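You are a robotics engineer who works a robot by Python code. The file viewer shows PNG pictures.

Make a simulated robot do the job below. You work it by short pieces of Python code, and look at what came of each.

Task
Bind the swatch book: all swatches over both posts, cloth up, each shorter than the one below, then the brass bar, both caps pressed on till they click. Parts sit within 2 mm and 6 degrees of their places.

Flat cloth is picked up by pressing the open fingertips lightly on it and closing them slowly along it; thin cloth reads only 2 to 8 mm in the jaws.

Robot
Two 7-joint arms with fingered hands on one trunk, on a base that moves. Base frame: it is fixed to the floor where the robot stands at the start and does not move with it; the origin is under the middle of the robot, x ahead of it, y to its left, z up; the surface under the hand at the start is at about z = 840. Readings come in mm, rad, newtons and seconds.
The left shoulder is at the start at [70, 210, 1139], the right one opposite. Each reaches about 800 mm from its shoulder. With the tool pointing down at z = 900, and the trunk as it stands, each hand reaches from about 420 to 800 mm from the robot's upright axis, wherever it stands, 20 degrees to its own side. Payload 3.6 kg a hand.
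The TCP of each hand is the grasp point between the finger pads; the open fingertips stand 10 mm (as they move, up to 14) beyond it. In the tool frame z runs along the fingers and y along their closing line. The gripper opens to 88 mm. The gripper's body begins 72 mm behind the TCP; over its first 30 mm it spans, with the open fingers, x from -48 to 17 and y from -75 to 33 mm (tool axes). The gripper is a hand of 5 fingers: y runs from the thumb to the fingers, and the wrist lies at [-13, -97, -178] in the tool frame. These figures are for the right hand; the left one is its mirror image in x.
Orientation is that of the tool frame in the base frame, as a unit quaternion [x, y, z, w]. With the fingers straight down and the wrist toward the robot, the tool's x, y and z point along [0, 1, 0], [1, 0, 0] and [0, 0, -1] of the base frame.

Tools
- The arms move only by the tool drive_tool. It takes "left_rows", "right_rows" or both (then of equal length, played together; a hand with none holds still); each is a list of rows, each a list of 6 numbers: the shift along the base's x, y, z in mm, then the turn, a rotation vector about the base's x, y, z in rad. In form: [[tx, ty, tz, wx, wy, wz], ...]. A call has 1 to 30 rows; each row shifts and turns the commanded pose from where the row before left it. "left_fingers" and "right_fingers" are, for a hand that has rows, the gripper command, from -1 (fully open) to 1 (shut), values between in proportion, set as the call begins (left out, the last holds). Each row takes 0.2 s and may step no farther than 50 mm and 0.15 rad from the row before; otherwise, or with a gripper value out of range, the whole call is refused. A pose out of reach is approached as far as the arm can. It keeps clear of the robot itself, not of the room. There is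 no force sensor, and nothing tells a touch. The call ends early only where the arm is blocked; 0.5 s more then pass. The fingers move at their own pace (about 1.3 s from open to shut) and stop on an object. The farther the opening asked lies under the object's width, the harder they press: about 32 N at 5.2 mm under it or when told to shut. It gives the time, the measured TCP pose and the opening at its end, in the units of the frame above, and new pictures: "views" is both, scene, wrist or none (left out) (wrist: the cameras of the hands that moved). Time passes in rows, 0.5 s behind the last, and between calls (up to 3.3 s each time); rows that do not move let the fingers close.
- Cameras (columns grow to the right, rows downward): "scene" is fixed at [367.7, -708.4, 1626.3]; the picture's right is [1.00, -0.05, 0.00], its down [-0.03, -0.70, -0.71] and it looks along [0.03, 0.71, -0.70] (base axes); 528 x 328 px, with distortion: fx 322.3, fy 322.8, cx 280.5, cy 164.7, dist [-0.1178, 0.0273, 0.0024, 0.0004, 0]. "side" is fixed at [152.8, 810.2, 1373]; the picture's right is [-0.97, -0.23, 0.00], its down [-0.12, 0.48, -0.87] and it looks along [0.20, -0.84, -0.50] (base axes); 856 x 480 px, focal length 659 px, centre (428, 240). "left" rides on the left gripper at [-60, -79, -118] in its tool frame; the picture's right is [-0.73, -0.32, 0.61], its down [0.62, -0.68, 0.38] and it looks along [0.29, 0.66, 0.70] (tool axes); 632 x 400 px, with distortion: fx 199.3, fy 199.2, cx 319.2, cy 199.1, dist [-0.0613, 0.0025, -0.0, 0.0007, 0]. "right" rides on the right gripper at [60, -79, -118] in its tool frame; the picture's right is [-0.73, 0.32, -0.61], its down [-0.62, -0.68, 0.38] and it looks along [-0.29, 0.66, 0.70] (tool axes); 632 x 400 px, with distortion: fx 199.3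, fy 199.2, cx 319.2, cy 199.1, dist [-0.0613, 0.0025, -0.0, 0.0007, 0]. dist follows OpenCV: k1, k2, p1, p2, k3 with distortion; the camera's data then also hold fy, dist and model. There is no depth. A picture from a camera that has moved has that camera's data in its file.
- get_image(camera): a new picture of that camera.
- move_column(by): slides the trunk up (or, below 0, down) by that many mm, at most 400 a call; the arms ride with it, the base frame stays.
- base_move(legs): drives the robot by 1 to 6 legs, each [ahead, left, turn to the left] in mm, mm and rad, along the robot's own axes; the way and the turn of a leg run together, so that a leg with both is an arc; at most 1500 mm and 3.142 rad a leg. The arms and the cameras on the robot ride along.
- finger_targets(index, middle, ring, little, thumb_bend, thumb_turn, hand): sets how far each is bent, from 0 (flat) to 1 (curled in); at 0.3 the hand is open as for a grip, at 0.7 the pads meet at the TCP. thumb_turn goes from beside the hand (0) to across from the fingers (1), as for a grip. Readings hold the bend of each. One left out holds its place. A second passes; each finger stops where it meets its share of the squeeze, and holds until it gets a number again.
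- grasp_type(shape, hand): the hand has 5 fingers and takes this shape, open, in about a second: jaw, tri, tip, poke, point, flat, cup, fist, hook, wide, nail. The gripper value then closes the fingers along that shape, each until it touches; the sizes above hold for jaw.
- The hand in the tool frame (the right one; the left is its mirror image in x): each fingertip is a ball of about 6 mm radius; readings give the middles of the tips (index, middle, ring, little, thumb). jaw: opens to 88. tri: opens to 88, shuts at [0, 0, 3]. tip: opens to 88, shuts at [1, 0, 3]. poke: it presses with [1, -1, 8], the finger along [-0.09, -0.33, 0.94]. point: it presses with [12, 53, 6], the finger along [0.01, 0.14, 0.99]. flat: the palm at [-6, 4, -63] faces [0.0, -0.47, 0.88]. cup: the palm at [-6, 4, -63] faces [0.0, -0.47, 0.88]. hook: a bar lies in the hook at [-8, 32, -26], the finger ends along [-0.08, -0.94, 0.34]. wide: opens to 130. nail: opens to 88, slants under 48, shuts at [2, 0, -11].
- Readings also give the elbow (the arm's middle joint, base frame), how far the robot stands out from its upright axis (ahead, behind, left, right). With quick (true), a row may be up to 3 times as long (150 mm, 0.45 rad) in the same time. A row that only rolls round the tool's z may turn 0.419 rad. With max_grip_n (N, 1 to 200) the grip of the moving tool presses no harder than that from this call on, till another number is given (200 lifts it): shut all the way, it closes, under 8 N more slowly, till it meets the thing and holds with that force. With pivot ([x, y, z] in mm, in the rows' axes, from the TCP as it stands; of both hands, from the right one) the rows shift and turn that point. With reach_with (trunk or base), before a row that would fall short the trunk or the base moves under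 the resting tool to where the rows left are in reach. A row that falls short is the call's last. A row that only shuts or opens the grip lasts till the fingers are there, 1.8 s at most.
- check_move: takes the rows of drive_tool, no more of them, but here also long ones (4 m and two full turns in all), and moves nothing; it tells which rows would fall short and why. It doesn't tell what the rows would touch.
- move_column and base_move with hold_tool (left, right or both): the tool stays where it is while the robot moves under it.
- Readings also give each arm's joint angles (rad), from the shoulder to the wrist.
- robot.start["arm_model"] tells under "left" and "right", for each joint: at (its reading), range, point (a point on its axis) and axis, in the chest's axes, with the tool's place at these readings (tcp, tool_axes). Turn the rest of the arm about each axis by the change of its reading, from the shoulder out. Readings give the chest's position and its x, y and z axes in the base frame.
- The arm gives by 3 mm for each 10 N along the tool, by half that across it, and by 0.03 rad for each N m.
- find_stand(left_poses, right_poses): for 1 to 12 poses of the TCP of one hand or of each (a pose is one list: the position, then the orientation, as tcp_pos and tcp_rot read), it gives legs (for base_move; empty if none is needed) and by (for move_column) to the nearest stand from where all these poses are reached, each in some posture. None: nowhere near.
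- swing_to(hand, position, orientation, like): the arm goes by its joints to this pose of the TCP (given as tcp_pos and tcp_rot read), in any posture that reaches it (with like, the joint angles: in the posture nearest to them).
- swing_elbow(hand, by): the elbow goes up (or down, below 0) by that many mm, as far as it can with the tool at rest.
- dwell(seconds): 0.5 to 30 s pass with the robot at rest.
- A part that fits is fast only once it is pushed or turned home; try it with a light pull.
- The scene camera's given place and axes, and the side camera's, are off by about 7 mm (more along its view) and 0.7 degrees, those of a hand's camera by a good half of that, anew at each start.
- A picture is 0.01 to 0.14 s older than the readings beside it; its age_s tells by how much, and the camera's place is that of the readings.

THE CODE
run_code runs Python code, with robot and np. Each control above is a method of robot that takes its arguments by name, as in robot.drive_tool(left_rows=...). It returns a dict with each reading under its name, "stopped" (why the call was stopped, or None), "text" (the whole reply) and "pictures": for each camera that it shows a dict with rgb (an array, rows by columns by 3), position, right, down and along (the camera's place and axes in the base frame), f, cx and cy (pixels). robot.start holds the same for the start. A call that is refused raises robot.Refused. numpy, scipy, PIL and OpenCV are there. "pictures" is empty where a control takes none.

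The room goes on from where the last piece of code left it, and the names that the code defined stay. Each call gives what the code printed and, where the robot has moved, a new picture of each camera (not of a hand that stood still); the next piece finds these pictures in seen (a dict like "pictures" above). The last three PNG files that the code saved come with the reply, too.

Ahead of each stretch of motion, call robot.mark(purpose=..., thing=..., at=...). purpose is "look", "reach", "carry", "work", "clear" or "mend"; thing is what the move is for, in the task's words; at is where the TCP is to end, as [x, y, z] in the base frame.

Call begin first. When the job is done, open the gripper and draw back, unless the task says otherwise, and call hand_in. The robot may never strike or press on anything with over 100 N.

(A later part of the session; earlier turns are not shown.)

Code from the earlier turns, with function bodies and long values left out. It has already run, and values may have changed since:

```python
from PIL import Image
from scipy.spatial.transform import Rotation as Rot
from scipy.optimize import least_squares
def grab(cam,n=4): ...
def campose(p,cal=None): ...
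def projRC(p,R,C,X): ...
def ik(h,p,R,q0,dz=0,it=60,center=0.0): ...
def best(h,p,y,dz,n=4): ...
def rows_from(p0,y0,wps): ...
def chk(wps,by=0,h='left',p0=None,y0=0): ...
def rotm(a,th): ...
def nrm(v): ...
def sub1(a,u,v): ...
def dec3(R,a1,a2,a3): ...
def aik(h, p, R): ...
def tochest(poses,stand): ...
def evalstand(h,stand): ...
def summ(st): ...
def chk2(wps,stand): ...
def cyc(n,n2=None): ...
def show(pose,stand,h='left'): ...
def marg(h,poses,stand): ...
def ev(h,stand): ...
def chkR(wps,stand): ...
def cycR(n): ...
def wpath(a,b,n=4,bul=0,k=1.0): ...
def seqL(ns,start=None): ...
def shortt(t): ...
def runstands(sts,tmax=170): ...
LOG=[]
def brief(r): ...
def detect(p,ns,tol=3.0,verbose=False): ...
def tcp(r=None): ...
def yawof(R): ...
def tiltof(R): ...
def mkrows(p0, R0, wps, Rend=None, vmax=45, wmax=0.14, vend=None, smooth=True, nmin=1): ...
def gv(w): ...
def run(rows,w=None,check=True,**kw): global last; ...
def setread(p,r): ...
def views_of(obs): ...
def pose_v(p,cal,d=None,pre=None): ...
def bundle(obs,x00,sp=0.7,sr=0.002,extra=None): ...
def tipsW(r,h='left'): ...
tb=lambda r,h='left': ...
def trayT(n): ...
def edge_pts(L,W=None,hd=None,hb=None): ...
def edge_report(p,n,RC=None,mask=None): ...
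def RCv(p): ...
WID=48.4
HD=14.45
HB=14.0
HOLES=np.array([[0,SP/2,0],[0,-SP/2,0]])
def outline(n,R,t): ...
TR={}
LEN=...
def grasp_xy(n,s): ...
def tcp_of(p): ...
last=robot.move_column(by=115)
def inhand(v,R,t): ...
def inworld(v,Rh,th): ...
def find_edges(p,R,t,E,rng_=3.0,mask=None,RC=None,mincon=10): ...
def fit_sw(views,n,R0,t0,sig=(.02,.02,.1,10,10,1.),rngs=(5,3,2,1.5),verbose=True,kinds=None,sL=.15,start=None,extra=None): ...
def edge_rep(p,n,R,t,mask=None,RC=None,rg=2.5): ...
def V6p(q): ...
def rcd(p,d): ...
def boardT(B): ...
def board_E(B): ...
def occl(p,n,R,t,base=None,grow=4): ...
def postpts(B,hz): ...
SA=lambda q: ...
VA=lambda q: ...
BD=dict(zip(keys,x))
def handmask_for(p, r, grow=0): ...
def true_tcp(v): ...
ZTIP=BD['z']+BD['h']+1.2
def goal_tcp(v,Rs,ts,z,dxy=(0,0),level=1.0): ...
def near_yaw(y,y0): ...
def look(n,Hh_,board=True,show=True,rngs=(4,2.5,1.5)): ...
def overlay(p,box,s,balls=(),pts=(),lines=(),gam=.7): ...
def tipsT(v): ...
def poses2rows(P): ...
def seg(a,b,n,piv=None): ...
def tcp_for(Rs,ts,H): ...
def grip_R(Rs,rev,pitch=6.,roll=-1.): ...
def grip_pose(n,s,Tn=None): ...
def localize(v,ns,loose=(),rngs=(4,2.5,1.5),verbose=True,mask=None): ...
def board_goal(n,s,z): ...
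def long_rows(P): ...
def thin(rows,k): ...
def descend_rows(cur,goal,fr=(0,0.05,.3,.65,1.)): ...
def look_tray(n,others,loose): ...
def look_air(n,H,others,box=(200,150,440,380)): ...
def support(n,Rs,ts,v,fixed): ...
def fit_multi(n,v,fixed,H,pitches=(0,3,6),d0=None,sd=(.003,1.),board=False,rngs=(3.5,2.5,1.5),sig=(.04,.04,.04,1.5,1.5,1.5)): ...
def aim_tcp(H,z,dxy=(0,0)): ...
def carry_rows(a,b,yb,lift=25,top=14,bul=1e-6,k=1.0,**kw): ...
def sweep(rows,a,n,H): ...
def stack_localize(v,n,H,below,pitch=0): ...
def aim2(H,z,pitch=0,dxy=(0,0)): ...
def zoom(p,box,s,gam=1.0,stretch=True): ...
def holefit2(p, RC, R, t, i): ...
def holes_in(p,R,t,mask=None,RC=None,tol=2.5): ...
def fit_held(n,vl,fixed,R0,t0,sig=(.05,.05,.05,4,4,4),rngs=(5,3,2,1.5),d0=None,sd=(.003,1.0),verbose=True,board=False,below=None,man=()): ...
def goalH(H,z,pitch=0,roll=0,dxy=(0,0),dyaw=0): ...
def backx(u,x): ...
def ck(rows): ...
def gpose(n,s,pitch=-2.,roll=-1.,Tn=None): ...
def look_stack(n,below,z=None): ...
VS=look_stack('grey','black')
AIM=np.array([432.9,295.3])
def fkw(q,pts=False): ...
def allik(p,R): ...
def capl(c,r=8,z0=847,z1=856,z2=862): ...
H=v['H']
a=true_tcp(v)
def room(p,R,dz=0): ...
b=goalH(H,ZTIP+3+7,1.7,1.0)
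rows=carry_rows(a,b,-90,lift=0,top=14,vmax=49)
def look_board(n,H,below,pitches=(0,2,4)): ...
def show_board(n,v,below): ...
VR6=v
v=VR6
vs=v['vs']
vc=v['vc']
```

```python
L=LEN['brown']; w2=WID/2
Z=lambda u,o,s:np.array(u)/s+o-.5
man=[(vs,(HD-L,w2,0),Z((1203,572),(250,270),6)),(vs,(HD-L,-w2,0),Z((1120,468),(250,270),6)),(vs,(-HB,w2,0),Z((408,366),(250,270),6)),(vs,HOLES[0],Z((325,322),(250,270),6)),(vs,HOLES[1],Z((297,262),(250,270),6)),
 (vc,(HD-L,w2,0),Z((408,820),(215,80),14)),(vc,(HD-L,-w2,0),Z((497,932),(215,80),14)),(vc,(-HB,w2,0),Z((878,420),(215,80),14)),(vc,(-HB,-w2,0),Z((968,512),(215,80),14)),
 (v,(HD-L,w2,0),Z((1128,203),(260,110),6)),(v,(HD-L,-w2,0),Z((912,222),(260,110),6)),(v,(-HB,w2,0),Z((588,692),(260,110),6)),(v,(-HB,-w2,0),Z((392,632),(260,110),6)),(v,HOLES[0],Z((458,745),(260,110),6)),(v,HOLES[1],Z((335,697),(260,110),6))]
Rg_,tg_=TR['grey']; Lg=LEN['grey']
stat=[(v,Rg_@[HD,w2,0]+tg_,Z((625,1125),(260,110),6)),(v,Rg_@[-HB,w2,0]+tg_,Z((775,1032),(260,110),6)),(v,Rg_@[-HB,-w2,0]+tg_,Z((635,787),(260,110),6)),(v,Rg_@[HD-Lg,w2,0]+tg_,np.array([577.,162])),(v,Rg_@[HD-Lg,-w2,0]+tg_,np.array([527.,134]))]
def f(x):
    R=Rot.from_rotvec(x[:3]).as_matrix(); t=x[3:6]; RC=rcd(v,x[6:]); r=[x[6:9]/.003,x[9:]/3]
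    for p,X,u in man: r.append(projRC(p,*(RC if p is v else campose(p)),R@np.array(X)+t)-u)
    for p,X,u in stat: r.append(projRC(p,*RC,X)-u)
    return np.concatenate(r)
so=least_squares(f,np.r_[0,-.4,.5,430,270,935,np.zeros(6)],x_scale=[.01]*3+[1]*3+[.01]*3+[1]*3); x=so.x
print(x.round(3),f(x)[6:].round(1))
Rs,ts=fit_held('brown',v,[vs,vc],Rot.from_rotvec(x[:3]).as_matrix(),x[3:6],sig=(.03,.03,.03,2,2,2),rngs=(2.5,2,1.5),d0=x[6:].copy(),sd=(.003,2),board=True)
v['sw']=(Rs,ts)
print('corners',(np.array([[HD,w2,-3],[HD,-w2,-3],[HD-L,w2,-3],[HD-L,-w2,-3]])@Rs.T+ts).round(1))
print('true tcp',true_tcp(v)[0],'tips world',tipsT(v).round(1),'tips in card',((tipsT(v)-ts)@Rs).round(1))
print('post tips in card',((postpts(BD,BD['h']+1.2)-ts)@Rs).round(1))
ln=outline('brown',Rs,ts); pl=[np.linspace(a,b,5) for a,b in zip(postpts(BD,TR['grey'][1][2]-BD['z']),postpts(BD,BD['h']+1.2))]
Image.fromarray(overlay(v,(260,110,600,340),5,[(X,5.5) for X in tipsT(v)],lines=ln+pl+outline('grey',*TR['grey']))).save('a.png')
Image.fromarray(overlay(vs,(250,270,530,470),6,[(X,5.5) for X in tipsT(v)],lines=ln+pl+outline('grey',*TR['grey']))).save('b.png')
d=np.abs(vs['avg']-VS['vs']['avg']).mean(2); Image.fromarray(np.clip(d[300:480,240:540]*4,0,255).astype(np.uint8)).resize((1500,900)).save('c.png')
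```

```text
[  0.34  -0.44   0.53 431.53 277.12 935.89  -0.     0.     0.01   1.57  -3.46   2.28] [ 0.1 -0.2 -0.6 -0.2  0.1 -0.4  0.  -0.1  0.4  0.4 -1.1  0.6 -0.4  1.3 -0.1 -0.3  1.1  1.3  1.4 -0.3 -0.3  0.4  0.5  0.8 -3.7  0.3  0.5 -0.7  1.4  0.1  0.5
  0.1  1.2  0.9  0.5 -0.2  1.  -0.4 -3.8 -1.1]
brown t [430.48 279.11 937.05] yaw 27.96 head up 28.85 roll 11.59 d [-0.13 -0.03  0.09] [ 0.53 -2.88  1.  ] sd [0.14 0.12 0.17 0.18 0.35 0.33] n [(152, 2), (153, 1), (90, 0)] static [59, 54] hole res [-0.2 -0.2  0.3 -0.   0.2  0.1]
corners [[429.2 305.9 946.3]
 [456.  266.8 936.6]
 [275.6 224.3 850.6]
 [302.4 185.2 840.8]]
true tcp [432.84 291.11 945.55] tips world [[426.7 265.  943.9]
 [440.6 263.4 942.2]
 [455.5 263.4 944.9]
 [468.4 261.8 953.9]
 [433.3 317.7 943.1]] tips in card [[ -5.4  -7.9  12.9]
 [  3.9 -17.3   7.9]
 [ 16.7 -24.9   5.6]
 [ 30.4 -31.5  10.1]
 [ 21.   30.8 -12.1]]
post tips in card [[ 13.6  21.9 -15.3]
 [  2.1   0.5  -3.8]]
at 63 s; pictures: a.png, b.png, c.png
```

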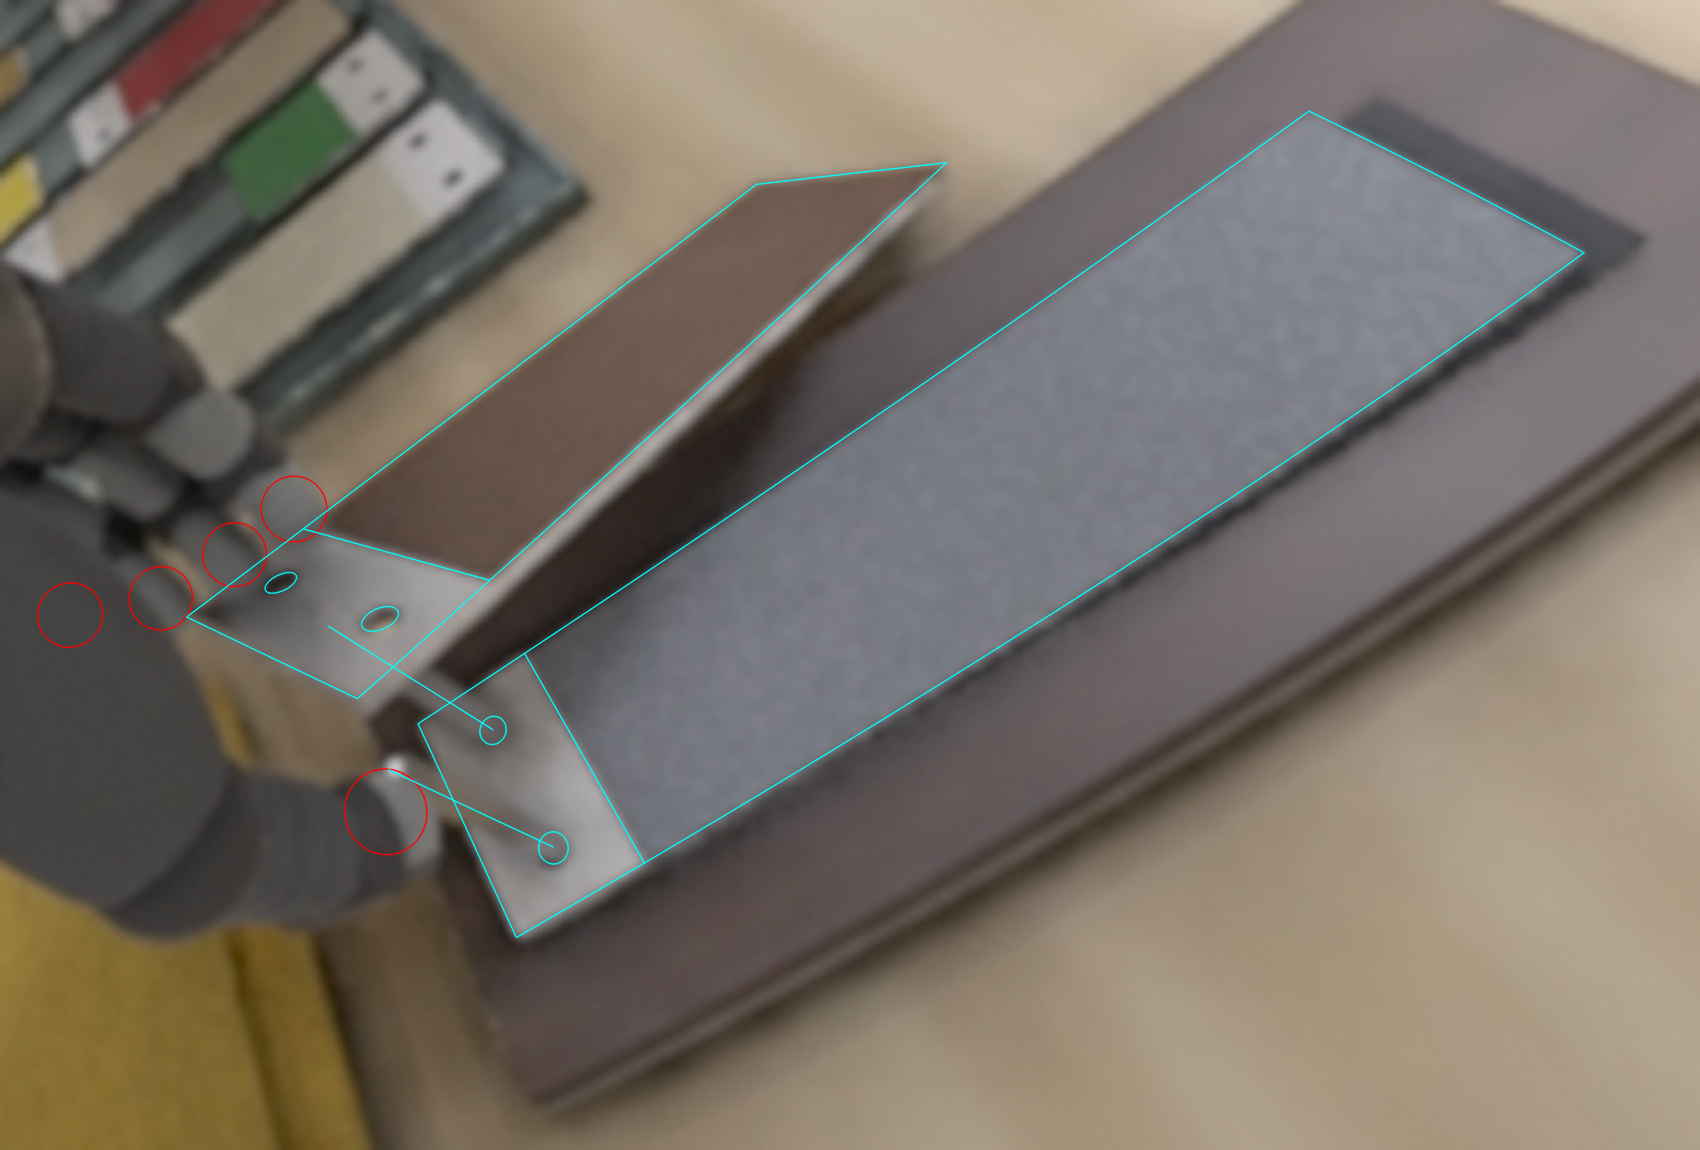

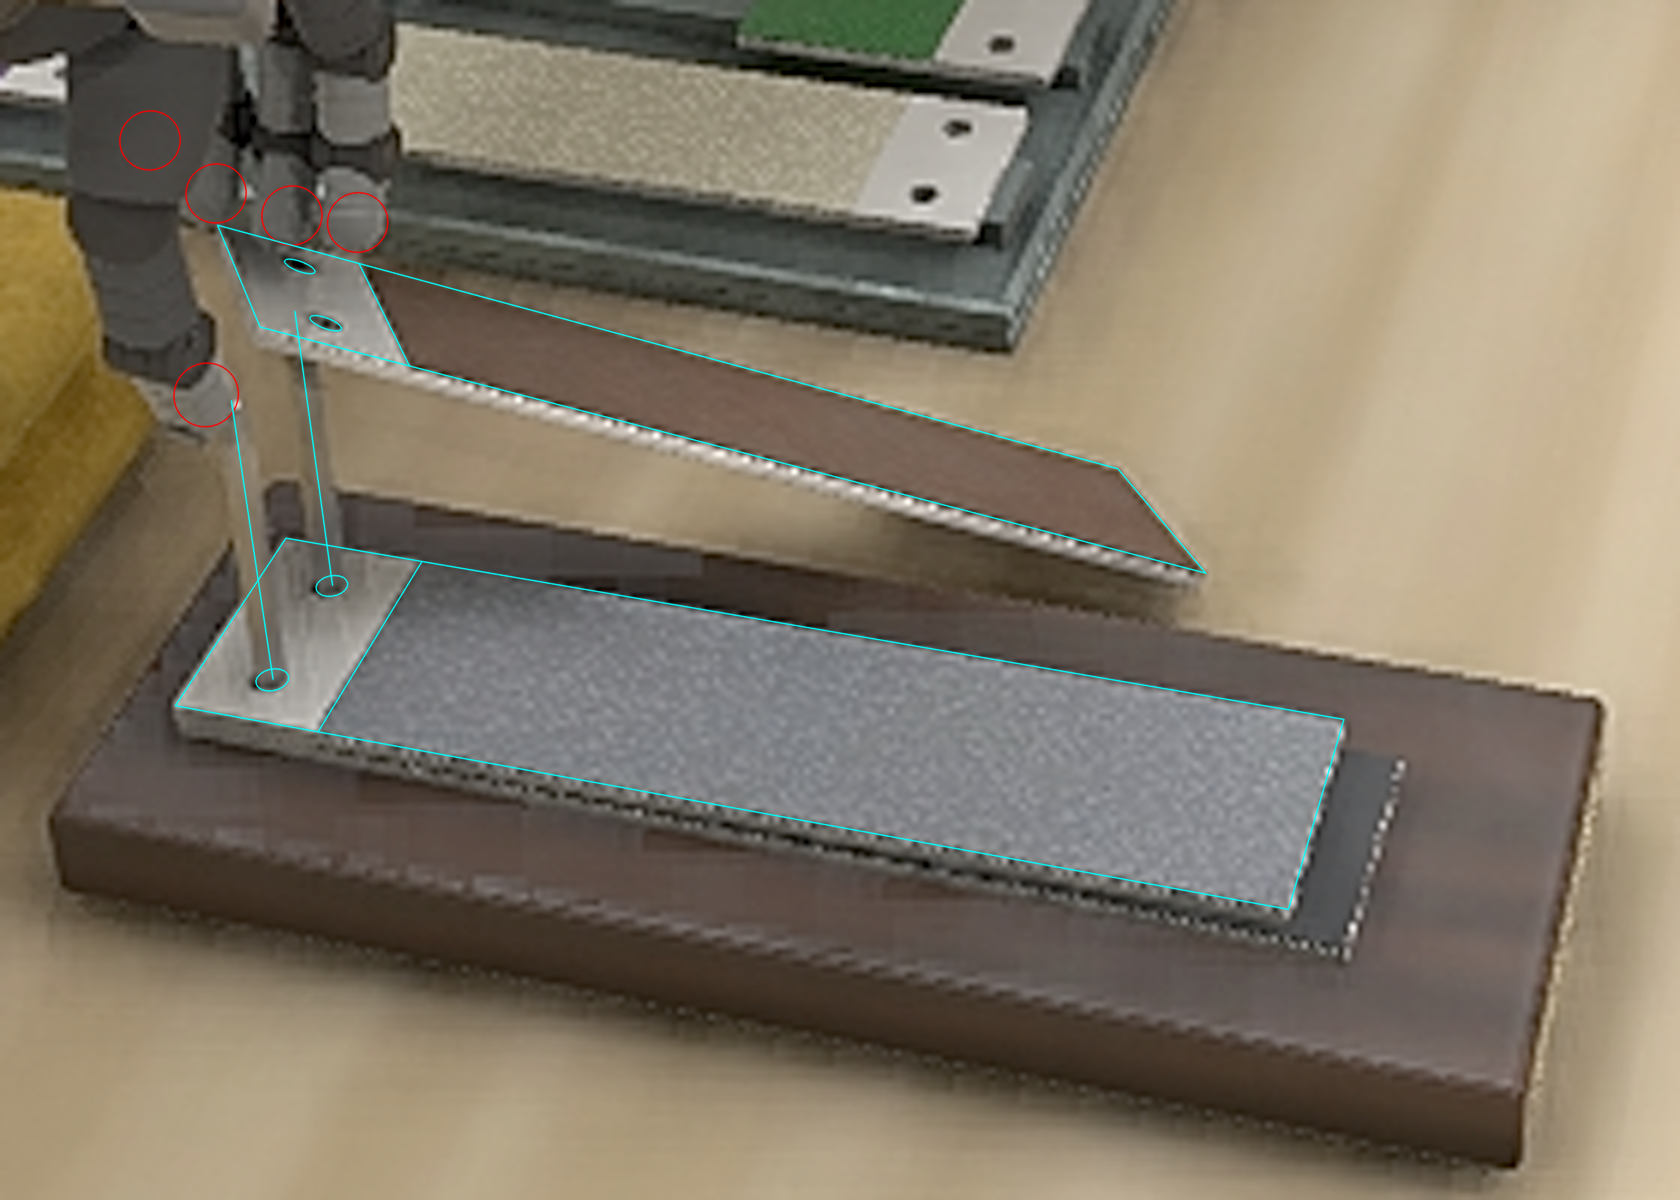

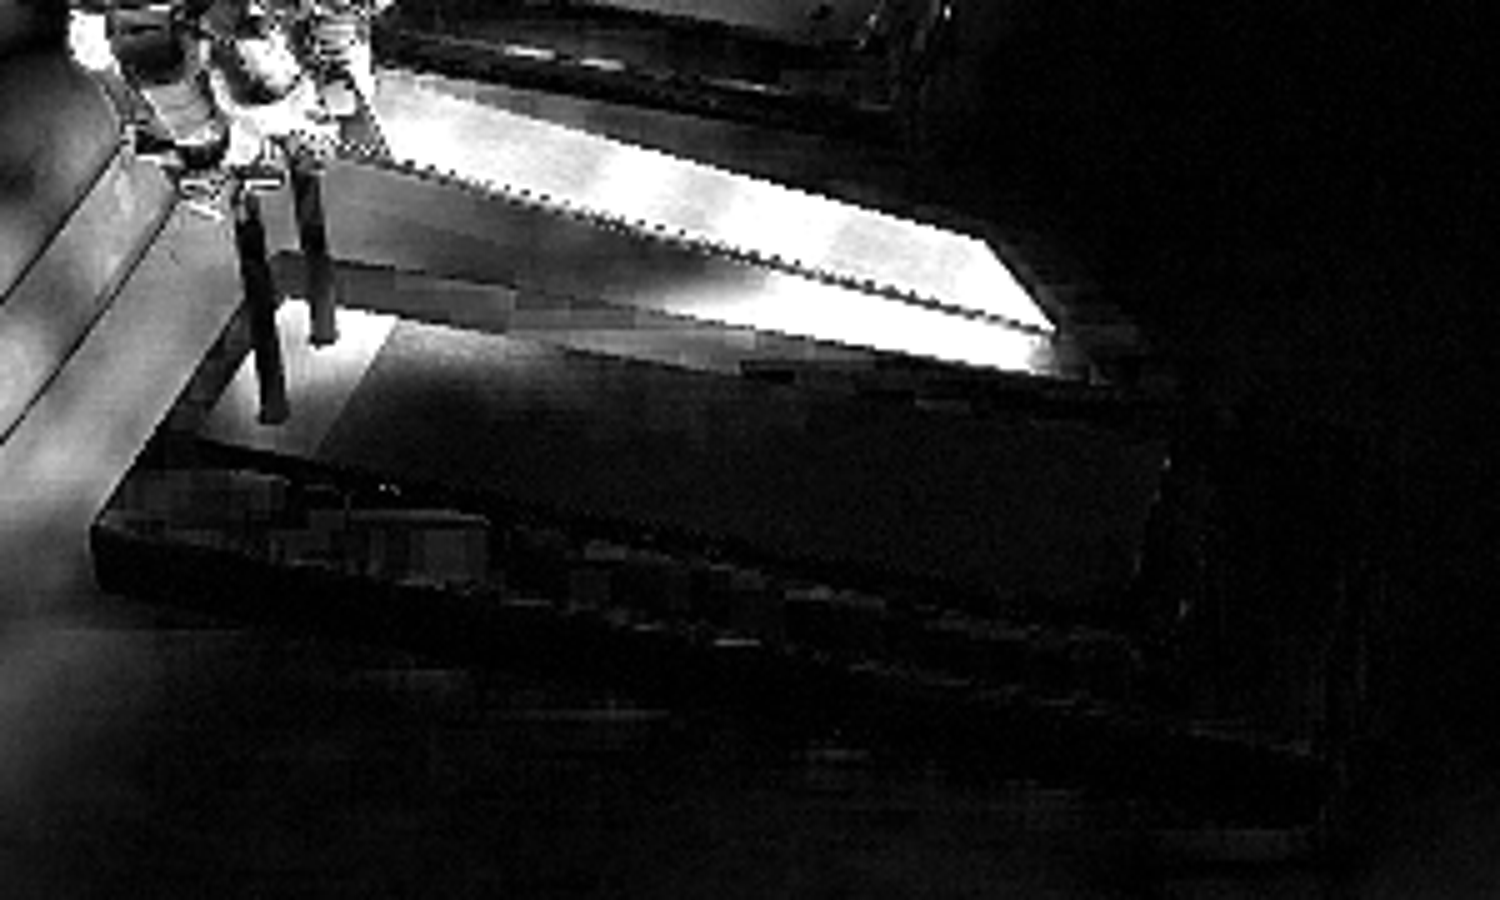

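```python
for r in LOG:
    if 'left_fingertips' in r:
        F=np.array(r['left_fingertips']); print(r['t'],r['left_gripper_width'],F[:,1],F[:,2],r['left_bend'])
for nm in ['V3','V4','V5','V6','V7','V8','V9','V10','V11','V12','VA3','VA4','VA5','VB1','VB2']:
    p=globals()[nm]
    if isinstance(p,dict) and 'H' in p:
        Hh=p['H']; tp=(np.array(p['r']['left_fingertips'])-Hh[1])@Hh[0]
        print(nm,p['r']['t'],'pitch %.1f roll %.1f'%(np.degrees(np.arcsin(Hh[0][0,2])),np.degrees(np.arcsin(Hh[0][1,2]))),tp.round(1).tolist())
    elif isinstance(p,dict): print(nm,p.get('r',{}).get('t'))
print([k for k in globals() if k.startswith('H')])
```

```text
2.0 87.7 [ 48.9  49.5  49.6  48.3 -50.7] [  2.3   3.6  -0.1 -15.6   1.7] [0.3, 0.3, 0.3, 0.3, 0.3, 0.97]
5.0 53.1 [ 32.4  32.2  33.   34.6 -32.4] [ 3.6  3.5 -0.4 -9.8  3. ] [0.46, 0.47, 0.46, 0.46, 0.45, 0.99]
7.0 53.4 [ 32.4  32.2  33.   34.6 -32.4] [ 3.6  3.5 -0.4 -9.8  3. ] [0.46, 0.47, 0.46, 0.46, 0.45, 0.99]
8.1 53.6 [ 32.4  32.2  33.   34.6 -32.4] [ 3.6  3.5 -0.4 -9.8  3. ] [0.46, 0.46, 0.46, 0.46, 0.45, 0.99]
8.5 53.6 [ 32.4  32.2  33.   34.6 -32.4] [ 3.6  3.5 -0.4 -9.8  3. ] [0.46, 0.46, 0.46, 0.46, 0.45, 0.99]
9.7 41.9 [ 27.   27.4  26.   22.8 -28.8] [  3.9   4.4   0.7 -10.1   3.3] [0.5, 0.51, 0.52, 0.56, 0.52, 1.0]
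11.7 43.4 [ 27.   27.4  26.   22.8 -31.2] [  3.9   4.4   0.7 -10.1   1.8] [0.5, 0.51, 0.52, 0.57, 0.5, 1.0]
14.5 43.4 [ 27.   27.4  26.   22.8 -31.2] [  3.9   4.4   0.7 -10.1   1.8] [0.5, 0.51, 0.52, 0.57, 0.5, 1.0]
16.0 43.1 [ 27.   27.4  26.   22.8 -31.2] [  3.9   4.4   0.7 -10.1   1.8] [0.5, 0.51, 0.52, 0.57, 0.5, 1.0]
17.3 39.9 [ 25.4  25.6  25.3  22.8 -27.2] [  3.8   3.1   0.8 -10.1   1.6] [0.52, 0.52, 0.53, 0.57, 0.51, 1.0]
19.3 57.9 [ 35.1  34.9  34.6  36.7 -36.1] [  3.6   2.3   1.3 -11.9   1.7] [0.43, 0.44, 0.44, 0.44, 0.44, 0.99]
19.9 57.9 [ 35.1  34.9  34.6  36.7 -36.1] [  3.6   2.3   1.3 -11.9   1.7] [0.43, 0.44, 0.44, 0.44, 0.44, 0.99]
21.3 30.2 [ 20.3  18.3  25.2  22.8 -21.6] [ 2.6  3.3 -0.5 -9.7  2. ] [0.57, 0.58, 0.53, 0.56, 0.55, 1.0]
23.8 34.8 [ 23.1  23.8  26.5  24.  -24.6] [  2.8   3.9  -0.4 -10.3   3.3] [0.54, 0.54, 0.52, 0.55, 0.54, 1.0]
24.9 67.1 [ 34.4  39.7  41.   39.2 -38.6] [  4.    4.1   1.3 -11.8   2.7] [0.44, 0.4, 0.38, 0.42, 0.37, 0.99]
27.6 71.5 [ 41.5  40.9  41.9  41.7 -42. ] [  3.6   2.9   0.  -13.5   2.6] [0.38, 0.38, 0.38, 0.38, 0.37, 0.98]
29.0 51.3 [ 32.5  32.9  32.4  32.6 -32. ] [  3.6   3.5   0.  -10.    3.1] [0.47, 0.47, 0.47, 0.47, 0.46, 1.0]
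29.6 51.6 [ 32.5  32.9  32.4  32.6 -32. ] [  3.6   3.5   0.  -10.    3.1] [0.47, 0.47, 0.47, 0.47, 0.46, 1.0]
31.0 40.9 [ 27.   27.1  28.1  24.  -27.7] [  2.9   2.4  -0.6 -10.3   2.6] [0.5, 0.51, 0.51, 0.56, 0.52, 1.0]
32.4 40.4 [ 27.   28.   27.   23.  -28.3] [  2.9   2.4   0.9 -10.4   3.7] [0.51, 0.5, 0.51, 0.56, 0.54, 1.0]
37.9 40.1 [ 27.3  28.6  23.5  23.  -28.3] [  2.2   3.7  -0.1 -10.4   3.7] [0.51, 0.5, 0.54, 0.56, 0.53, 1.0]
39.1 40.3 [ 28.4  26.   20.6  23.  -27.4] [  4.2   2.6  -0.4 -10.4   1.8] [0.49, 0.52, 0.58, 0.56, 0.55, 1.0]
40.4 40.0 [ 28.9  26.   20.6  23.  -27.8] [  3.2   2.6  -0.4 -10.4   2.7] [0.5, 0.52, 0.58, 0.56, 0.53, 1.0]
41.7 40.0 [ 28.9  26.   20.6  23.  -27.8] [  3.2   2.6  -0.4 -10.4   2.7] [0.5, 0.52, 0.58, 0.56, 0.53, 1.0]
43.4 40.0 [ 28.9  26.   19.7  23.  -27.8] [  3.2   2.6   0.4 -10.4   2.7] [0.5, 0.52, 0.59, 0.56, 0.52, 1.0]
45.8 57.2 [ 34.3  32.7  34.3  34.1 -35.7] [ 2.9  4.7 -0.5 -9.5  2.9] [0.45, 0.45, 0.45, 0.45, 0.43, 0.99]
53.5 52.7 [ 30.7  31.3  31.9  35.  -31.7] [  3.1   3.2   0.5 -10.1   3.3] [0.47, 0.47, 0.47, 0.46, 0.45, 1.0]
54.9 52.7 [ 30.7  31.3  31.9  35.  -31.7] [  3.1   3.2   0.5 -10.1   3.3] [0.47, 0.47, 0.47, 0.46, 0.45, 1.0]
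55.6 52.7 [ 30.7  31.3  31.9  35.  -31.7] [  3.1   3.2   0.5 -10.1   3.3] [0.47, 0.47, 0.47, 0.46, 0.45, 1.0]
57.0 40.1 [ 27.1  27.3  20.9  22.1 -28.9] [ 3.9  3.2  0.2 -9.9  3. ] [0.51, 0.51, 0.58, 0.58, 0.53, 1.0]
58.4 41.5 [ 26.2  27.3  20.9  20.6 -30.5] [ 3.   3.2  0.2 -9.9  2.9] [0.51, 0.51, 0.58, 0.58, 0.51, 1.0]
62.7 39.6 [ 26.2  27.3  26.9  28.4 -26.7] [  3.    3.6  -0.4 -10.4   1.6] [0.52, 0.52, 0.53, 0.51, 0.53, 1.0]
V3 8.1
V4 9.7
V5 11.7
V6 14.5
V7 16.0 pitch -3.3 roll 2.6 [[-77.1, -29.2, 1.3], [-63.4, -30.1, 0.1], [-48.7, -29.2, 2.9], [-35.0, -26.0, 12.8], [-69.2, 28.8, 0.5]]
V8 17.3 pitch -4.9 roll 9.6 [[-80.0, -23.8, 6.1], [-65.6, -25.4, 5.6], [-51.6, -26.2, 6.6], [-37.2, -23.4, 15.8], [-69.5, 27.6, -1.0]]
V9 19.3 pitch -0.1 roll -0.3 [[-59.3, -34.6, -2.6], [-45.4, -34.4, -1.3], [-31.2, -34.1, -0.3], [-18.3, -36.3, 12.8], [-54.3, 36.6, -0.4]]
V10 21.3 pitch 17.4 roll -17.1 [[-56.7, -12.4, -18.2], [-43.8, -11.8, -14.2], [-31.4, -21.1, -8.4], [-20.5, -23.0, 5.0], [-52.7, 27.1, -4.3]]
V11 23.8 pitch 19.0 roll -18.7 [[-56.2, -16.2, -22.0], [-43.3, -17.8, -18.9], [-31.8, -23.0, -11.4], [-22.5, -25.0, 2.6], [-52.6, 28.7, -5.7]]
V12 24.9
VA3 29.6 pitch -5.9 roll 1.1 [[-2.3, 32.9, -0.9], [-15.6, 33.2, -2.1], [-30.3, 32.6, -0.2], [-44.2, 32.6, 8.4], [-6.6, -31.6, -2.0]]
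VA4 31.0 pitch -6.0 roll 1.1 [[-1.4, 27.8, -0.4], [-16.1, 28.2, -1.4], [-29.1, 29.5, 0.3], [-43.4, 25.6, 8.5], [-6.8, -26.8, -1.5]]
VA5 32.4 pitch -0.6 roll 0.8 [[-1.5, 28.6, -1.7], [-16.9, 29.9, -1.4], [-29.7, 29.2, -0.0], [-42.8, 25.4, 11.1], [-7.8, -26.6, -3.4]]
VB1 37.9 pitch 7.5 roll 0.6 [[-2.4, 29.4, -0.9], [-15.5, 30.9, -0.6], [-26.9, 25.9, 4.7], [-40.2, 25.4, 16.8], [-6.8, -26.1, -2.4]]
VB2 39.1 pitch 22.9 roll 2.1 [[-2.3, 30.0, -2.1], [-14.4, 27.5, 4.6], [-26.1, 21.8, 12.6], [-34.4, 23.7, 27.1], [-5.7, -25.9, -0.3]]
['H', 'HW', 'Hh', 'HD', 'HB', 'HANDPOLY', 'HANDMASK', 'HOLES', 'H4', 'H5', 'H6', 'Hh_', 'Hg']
at 63 s; pictures: none, as the robot has not moved
```

```python
robot.mark(purpose='mend',thing='brown swatch',at=[428,288,975])
run([[0,0,2.5,0,0,0],[0,0,3.5,0,0,0],[0,0,5,0,0,0],[-1,-1,9,0,-.02,0],[-3,-2,10,0,-.04,0]])
vs=grab('side',3); Image.fromarray(zoom(vs,(250,270,530,470),4,.8)).save('b.png')
```

```text
t 64.3 None [427.6 288.4 975.8] yaw -91.95 tilt [-1.69  1.63] w 39.6 q [ 0.12  1.86 -1.    1.28 -0.27  1.3   0.85] el [ 237.  279. 1320.] chest 1253.6
at 64 s; pictures: scene, left, side, b.png
```

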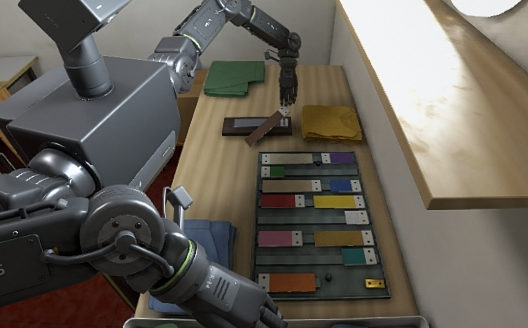

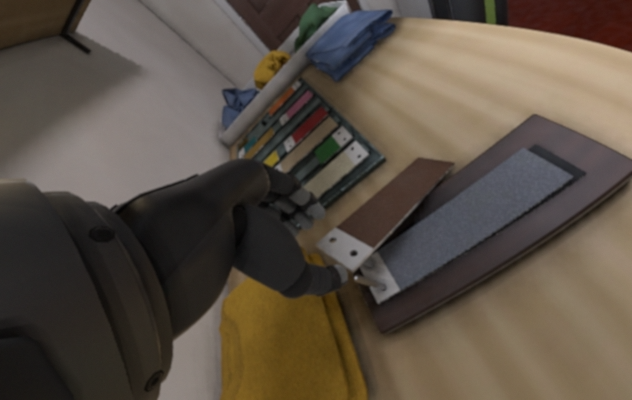

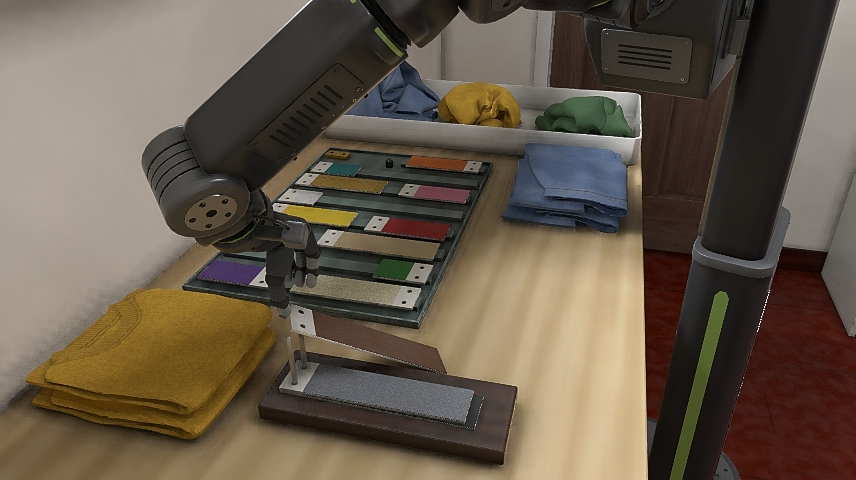

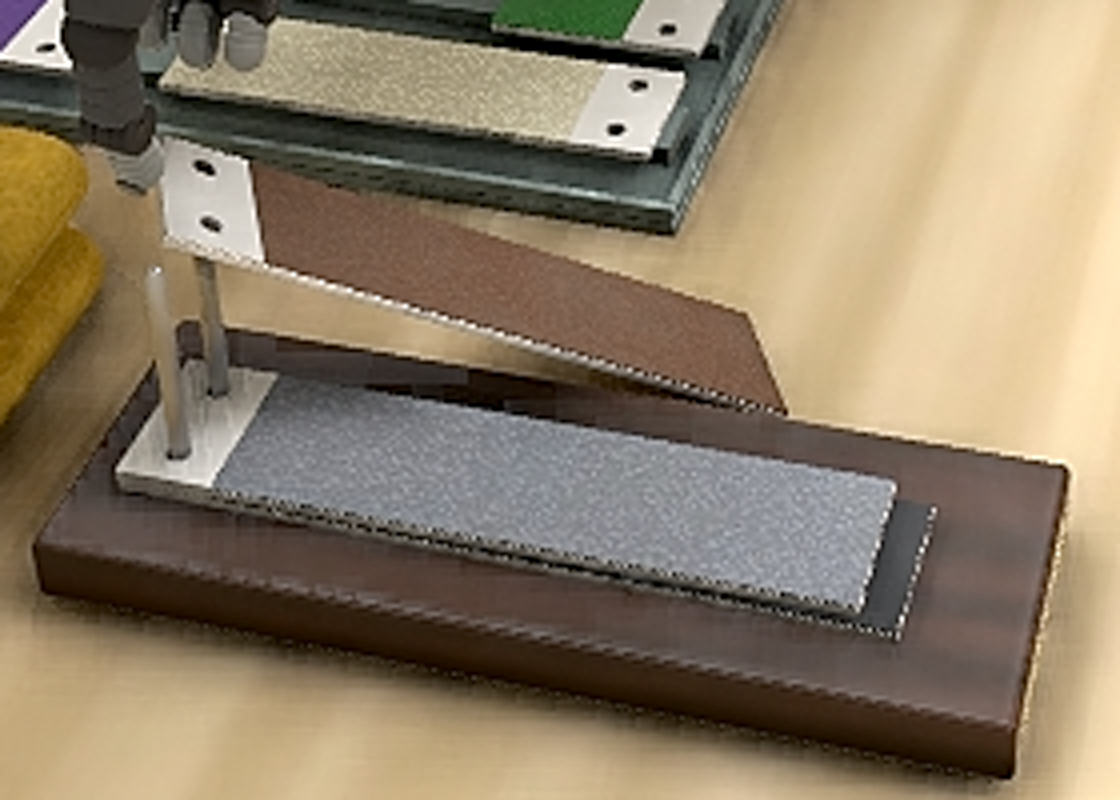

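```python
last=robot.grasp_type(shape='tip',hand='left'); LOG.append(last)
print(last['t'],last['left_fingertips'],last['left_bend'],last['left_gripper_width'],last['left_tcp_pos'])
v=setread(grab('left',3),last); vs=grab('side',3); vc=grab('scene',5); v['vs']=vs; v['vc']=vc; VR7=v
Rs0,ts0=VR6['sw']; R1=Rot.from_euler('ZYX',[27,-30,0],degrees=True).as_matrix()
v['d']=np.r_[0,0,0,(np.array(last['left_tcp_pos'])-tcp_of(v)[0])*.5]
best=None
for yw in (20,24,28):
    R1=Rot.from_euler('ZYX',[yw,-30,0],degrees=True).as_matrix(); d0=v['d'].copy()
    a_=fit_held('brown',v,[vs,vc],R1,ts0,sig=(.05,.05,.05,2,2,2),rngs=(6,4,3,2,1.5),d0=d0,sd=(.003,2),board=True); s_=support('brown',*a_,v,[vs,vc]); print(s_)
    if best is None or s_>best[0]: best=(s_,a_,v['d'].copy())
    v['d']=d0
Rs,ts=best[1]; v['d']=best[2]; v['sw']=(Rs,ts)
print('corners',(np.array([[HD,w2,-3],[HD,-w2,-3],[HD-L,w2,-3],[HD-L,-w2,-3]])@Rs.T+ts).round(1))
print('post tips in card',((postpts(BD,BD['h']+1.2)-ts)@Rs).round(1))
ln=outline('brown',Rs,ts); pl=[np.linspace(a,b,5) for a,b in zip(postpts(BD,TR['grey'][1][2]-BD['z']),postpts(BD,BD['h']+1.2))]
Image.fromarray(overlay(v,(200,110,600,340),4,[(X,5.5) for X in tipsT(v)],lines=ln+pl+outline('grey',*TR['grey']))).save('a.png')
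Image.fromarray(overlay(vs,(220,220,530,450),5,[(X,5.5) for X in tipsT(v)],lines=ln+pl+outline('grey',*TR['grey']))).save('b.png')
```

```text
65.2 [[0.0, 48.2, 2.6], [6.6, -3.0, -37.4], [20.8, -7.3, -42.5], [30.9, -7.0, -48.3], [-0.1, -50.1, 1.0]] [0.3, 0.92, 0.92, 0.93, 0.33, 0.98] 87.4 [427.1, 290.6, 975.8]
brown t [430.01 279.56 937.33] yaw 27.59 head up 30.52 roll 0.32 d [-0.23  0.11  0.  ] [ 0.37 -1.43  1.23] sd [0.18 0.12 0.17 0.19 0.35 0.3 ] n [(161, 2), (161, 2), (105, 0)] static [53, 58] hole res [-0.1 -0.1  0.   0.1  0.6  0.1  0.3  0.1]
325.6453564210277
brown t [430.   279.57 937.34] yaw 27.60 head up 30.52 roll 0.33 d [-0.23  0.11  0.01] [ 0.37 -1.43  1.22] sd [0.18 0.12 0.17 0.19 0.35 0.3 ] n [(161, 2), (161, 2), (105, 0)] static [53, 58] hole res [-0.1 -0.1  0.   0.1  0.6  0.1  0.3  0.1]
325.49453937540073
brown t [430.   279.58 937.35] yaw 27.61 head up 30.52 roll 0.34 d [-0.23  0.11  0.01] [ 0.37 -1.43  1.22] sd [0.17 0.13 0.17 0.19 0.35 0.3 ] n [(161, 2), (161, 2), (104, 0)] static [53, 58] hole res [-0.1 -0.1  0.   0.1  0.6  0.1  0.2  0.1]
324.7469871290493
corners [[431.1 307.5 942.2]
 [453.7 264.6 941.9]
 [279.5 228.3 841.4]
 [302.1 185.4 841.2]]
post tips in card [[ 13.2  24.2 -10.7]
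 [  2.    0.7  -4. ]]
at 65 s; pictures: scene, left, side, a.png, b.png
```

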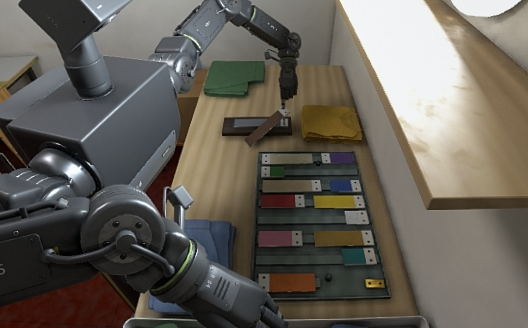

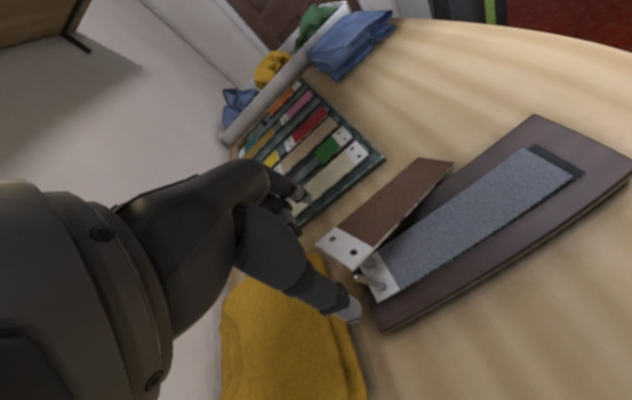

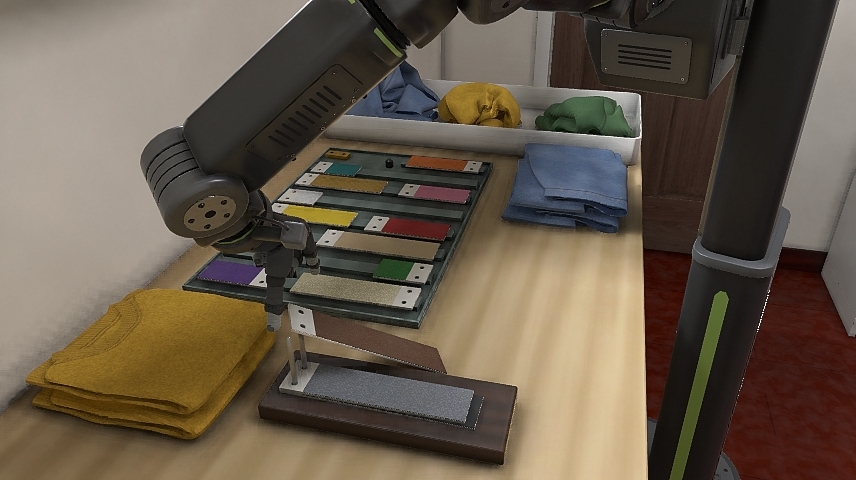

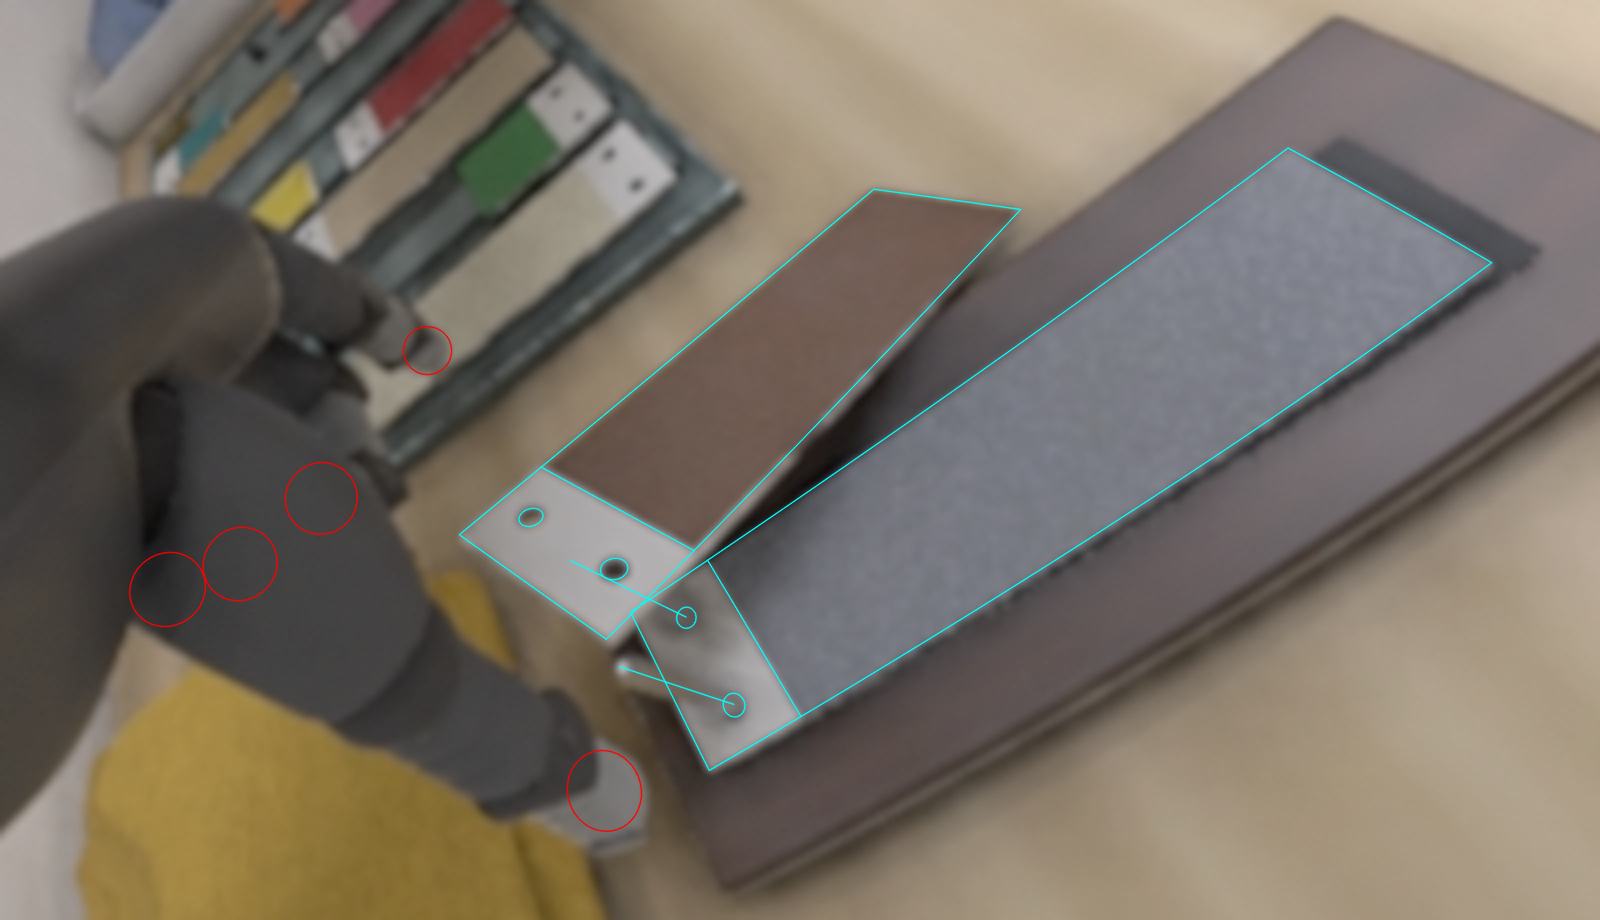

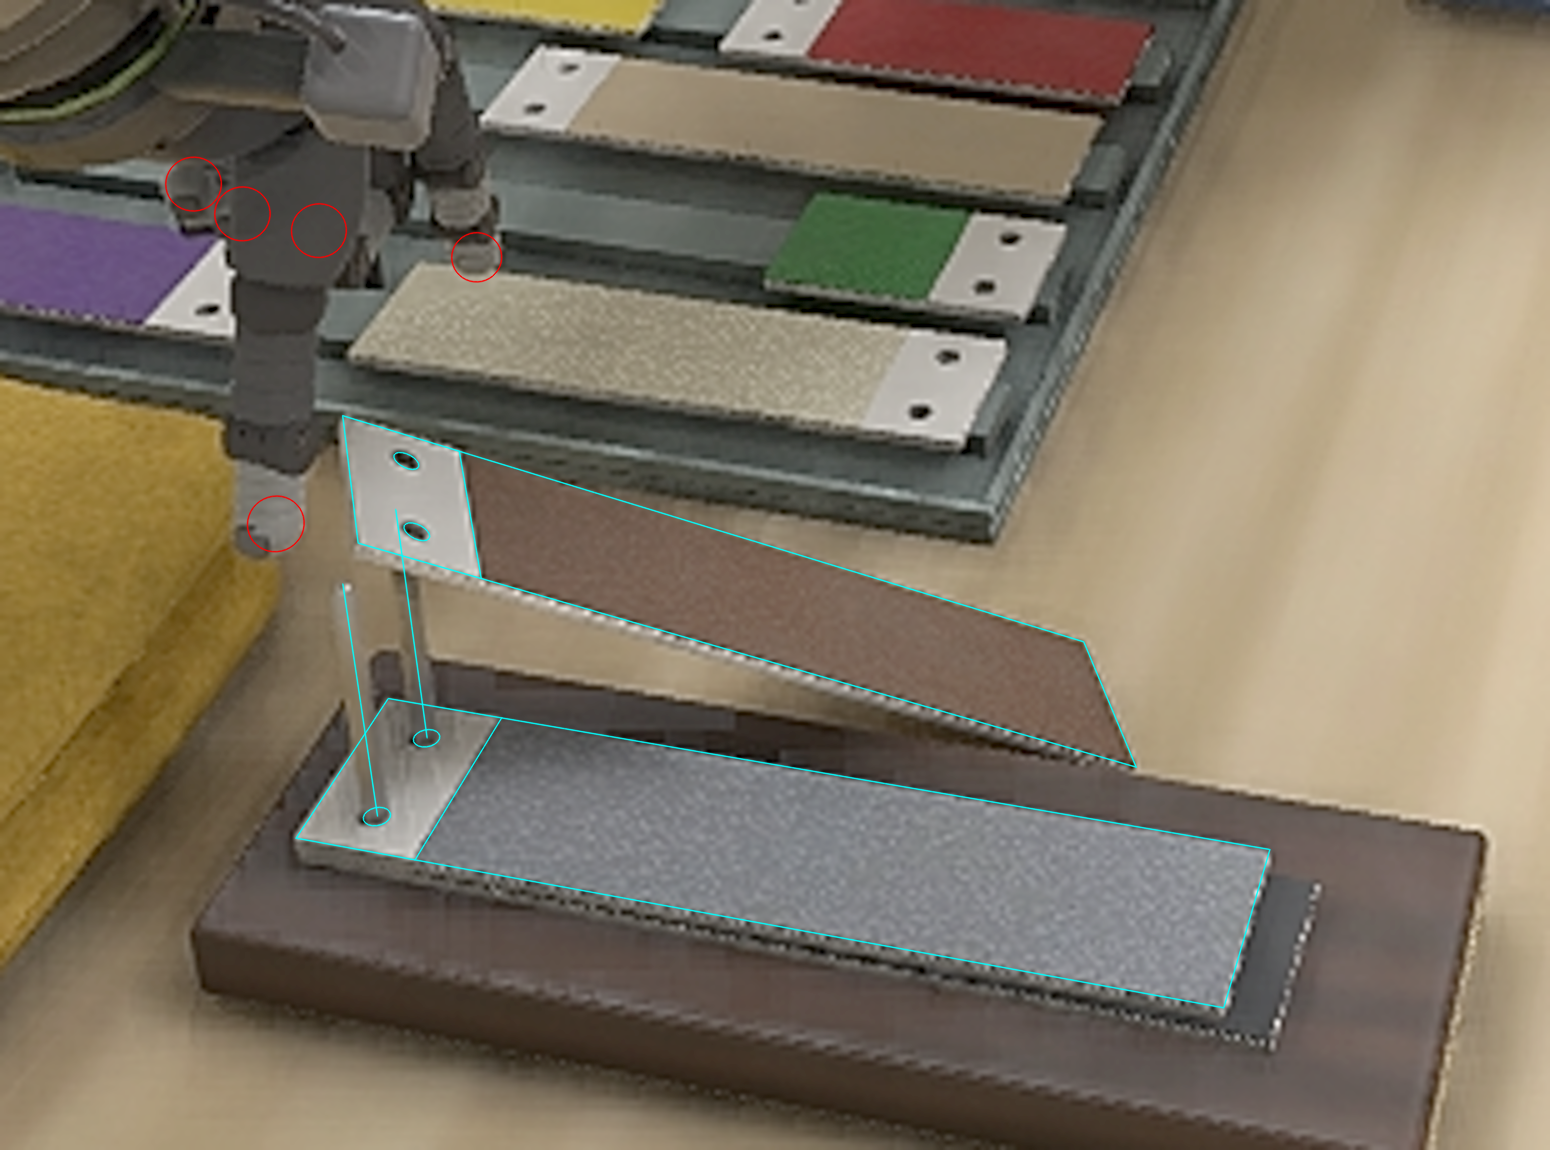

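```python
Z0=1.4
gp=gpose('brown',-4,pitch=-4,roll=-0.7,Tn=(Rs,ts)); a=true_tcp(v); print(gp[0],yawof(gp[1]),np.degrees(tiltof(gp[1])))
hv=(gp[0]+Rs[:,2]*19,gp[1])
fr=[.1,.26,.42,.58,.74,.9,1.]
w_=Rot.from_matrix(hv[1]@a[1].T).as_rotvec(); print(np.linalg.norm(w_))
P=[a]+[(a[0]+(hv[0]-a[0])*f**1.3,Rot.from_rotvec(w_*f).as_matrix()@a[1]) for f in fr]+[(gp[0]+Rs[:,2]*h,gp[1]) for h in (12,5,0)]
rows=poses2rows(P); print(np.round(rows,3))
Hn=(gp[1].T@Rs,gp[1].T@(ts-gp[0])); b=goalH(Hn,ZTIP+10,-2); print(b[0],np.degrees(tiltof(b[1])))
print(ck(rows+poses2rows([gp]+seg(gp,b,8))+[[0,0,-15,0,0.03,0]]*4))
for p_,R_ in P: print(((np.array([[0,35,3],[0,-35,2]])@R_.T+p_-ts)@Rs).round(1).tolist())
```

```text
[432.44 280.82 940.57] -62.53943905583256 [ 15.68 -30.75   0.  ]
0.8154846282314374
[[-0.22 -0.62 -0.97  0.02 -0.06  0.05]
 [-0.53 -1.52 -2.39  0.03 -0.1   0.08]
 [-0.65 -1.85 -2.91  0.03 -0.1   0.08]
 [-0.73 -2.08 -3.27  0.03 -0.1   0.08]
 [-0.79 -2.26 -3.56  0.03 -0.1   0.08]
 [-0.84 -2.42 -3.8   0.03 -0.1   0.08]
 [-0.55 -1.58 -2.48  0.02 -0.06  0.05]
 [ 3.13  1.69 -6.03 -0.    0.    0.  ]
 [ 3.13  1.69 -6.03  0.    0.    0.  ]
 [ 2.23  1.21 -4.31  0.    0.    0.  ]]
[437.   295.21 946.19] [-0.74 -1.98  0.  ]
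OK
[[6.2, -21.4, 39.7], [35.2, 39.3, 20.5]]
[[6.4, -22.7, 37.7], [33.4, 39.7, 21.1]]
[[6.3, -25.1, 34.2], [29.6, 39.7, 21.5]]
[[6.0, -27.4, 30.5], [24.9, 39.3, 21.5]]
[[5.6, -29.7, 26.9], [19.8, 38.6, 21.0]]
[[5.1, -31.9, 23.3], [14.1, 37.5, 20.2]]
[[4.6, -33.9, 19.9], [8.1, 36.0, 18.9]]
[[4.2, -35.0, 17.8], [4.2, 35.0, 18.0]]
[[4.2, -35.0, 10.8], [4.2, 35.0, 11.0]]
[[4.2, -35.0, 3.8], [4.2, 35.0, 4.0]]
[[4.2, -35.0, -1.2], [4.2, 35.0, -1.0]]
at 65 s; pictures: scene, side
```

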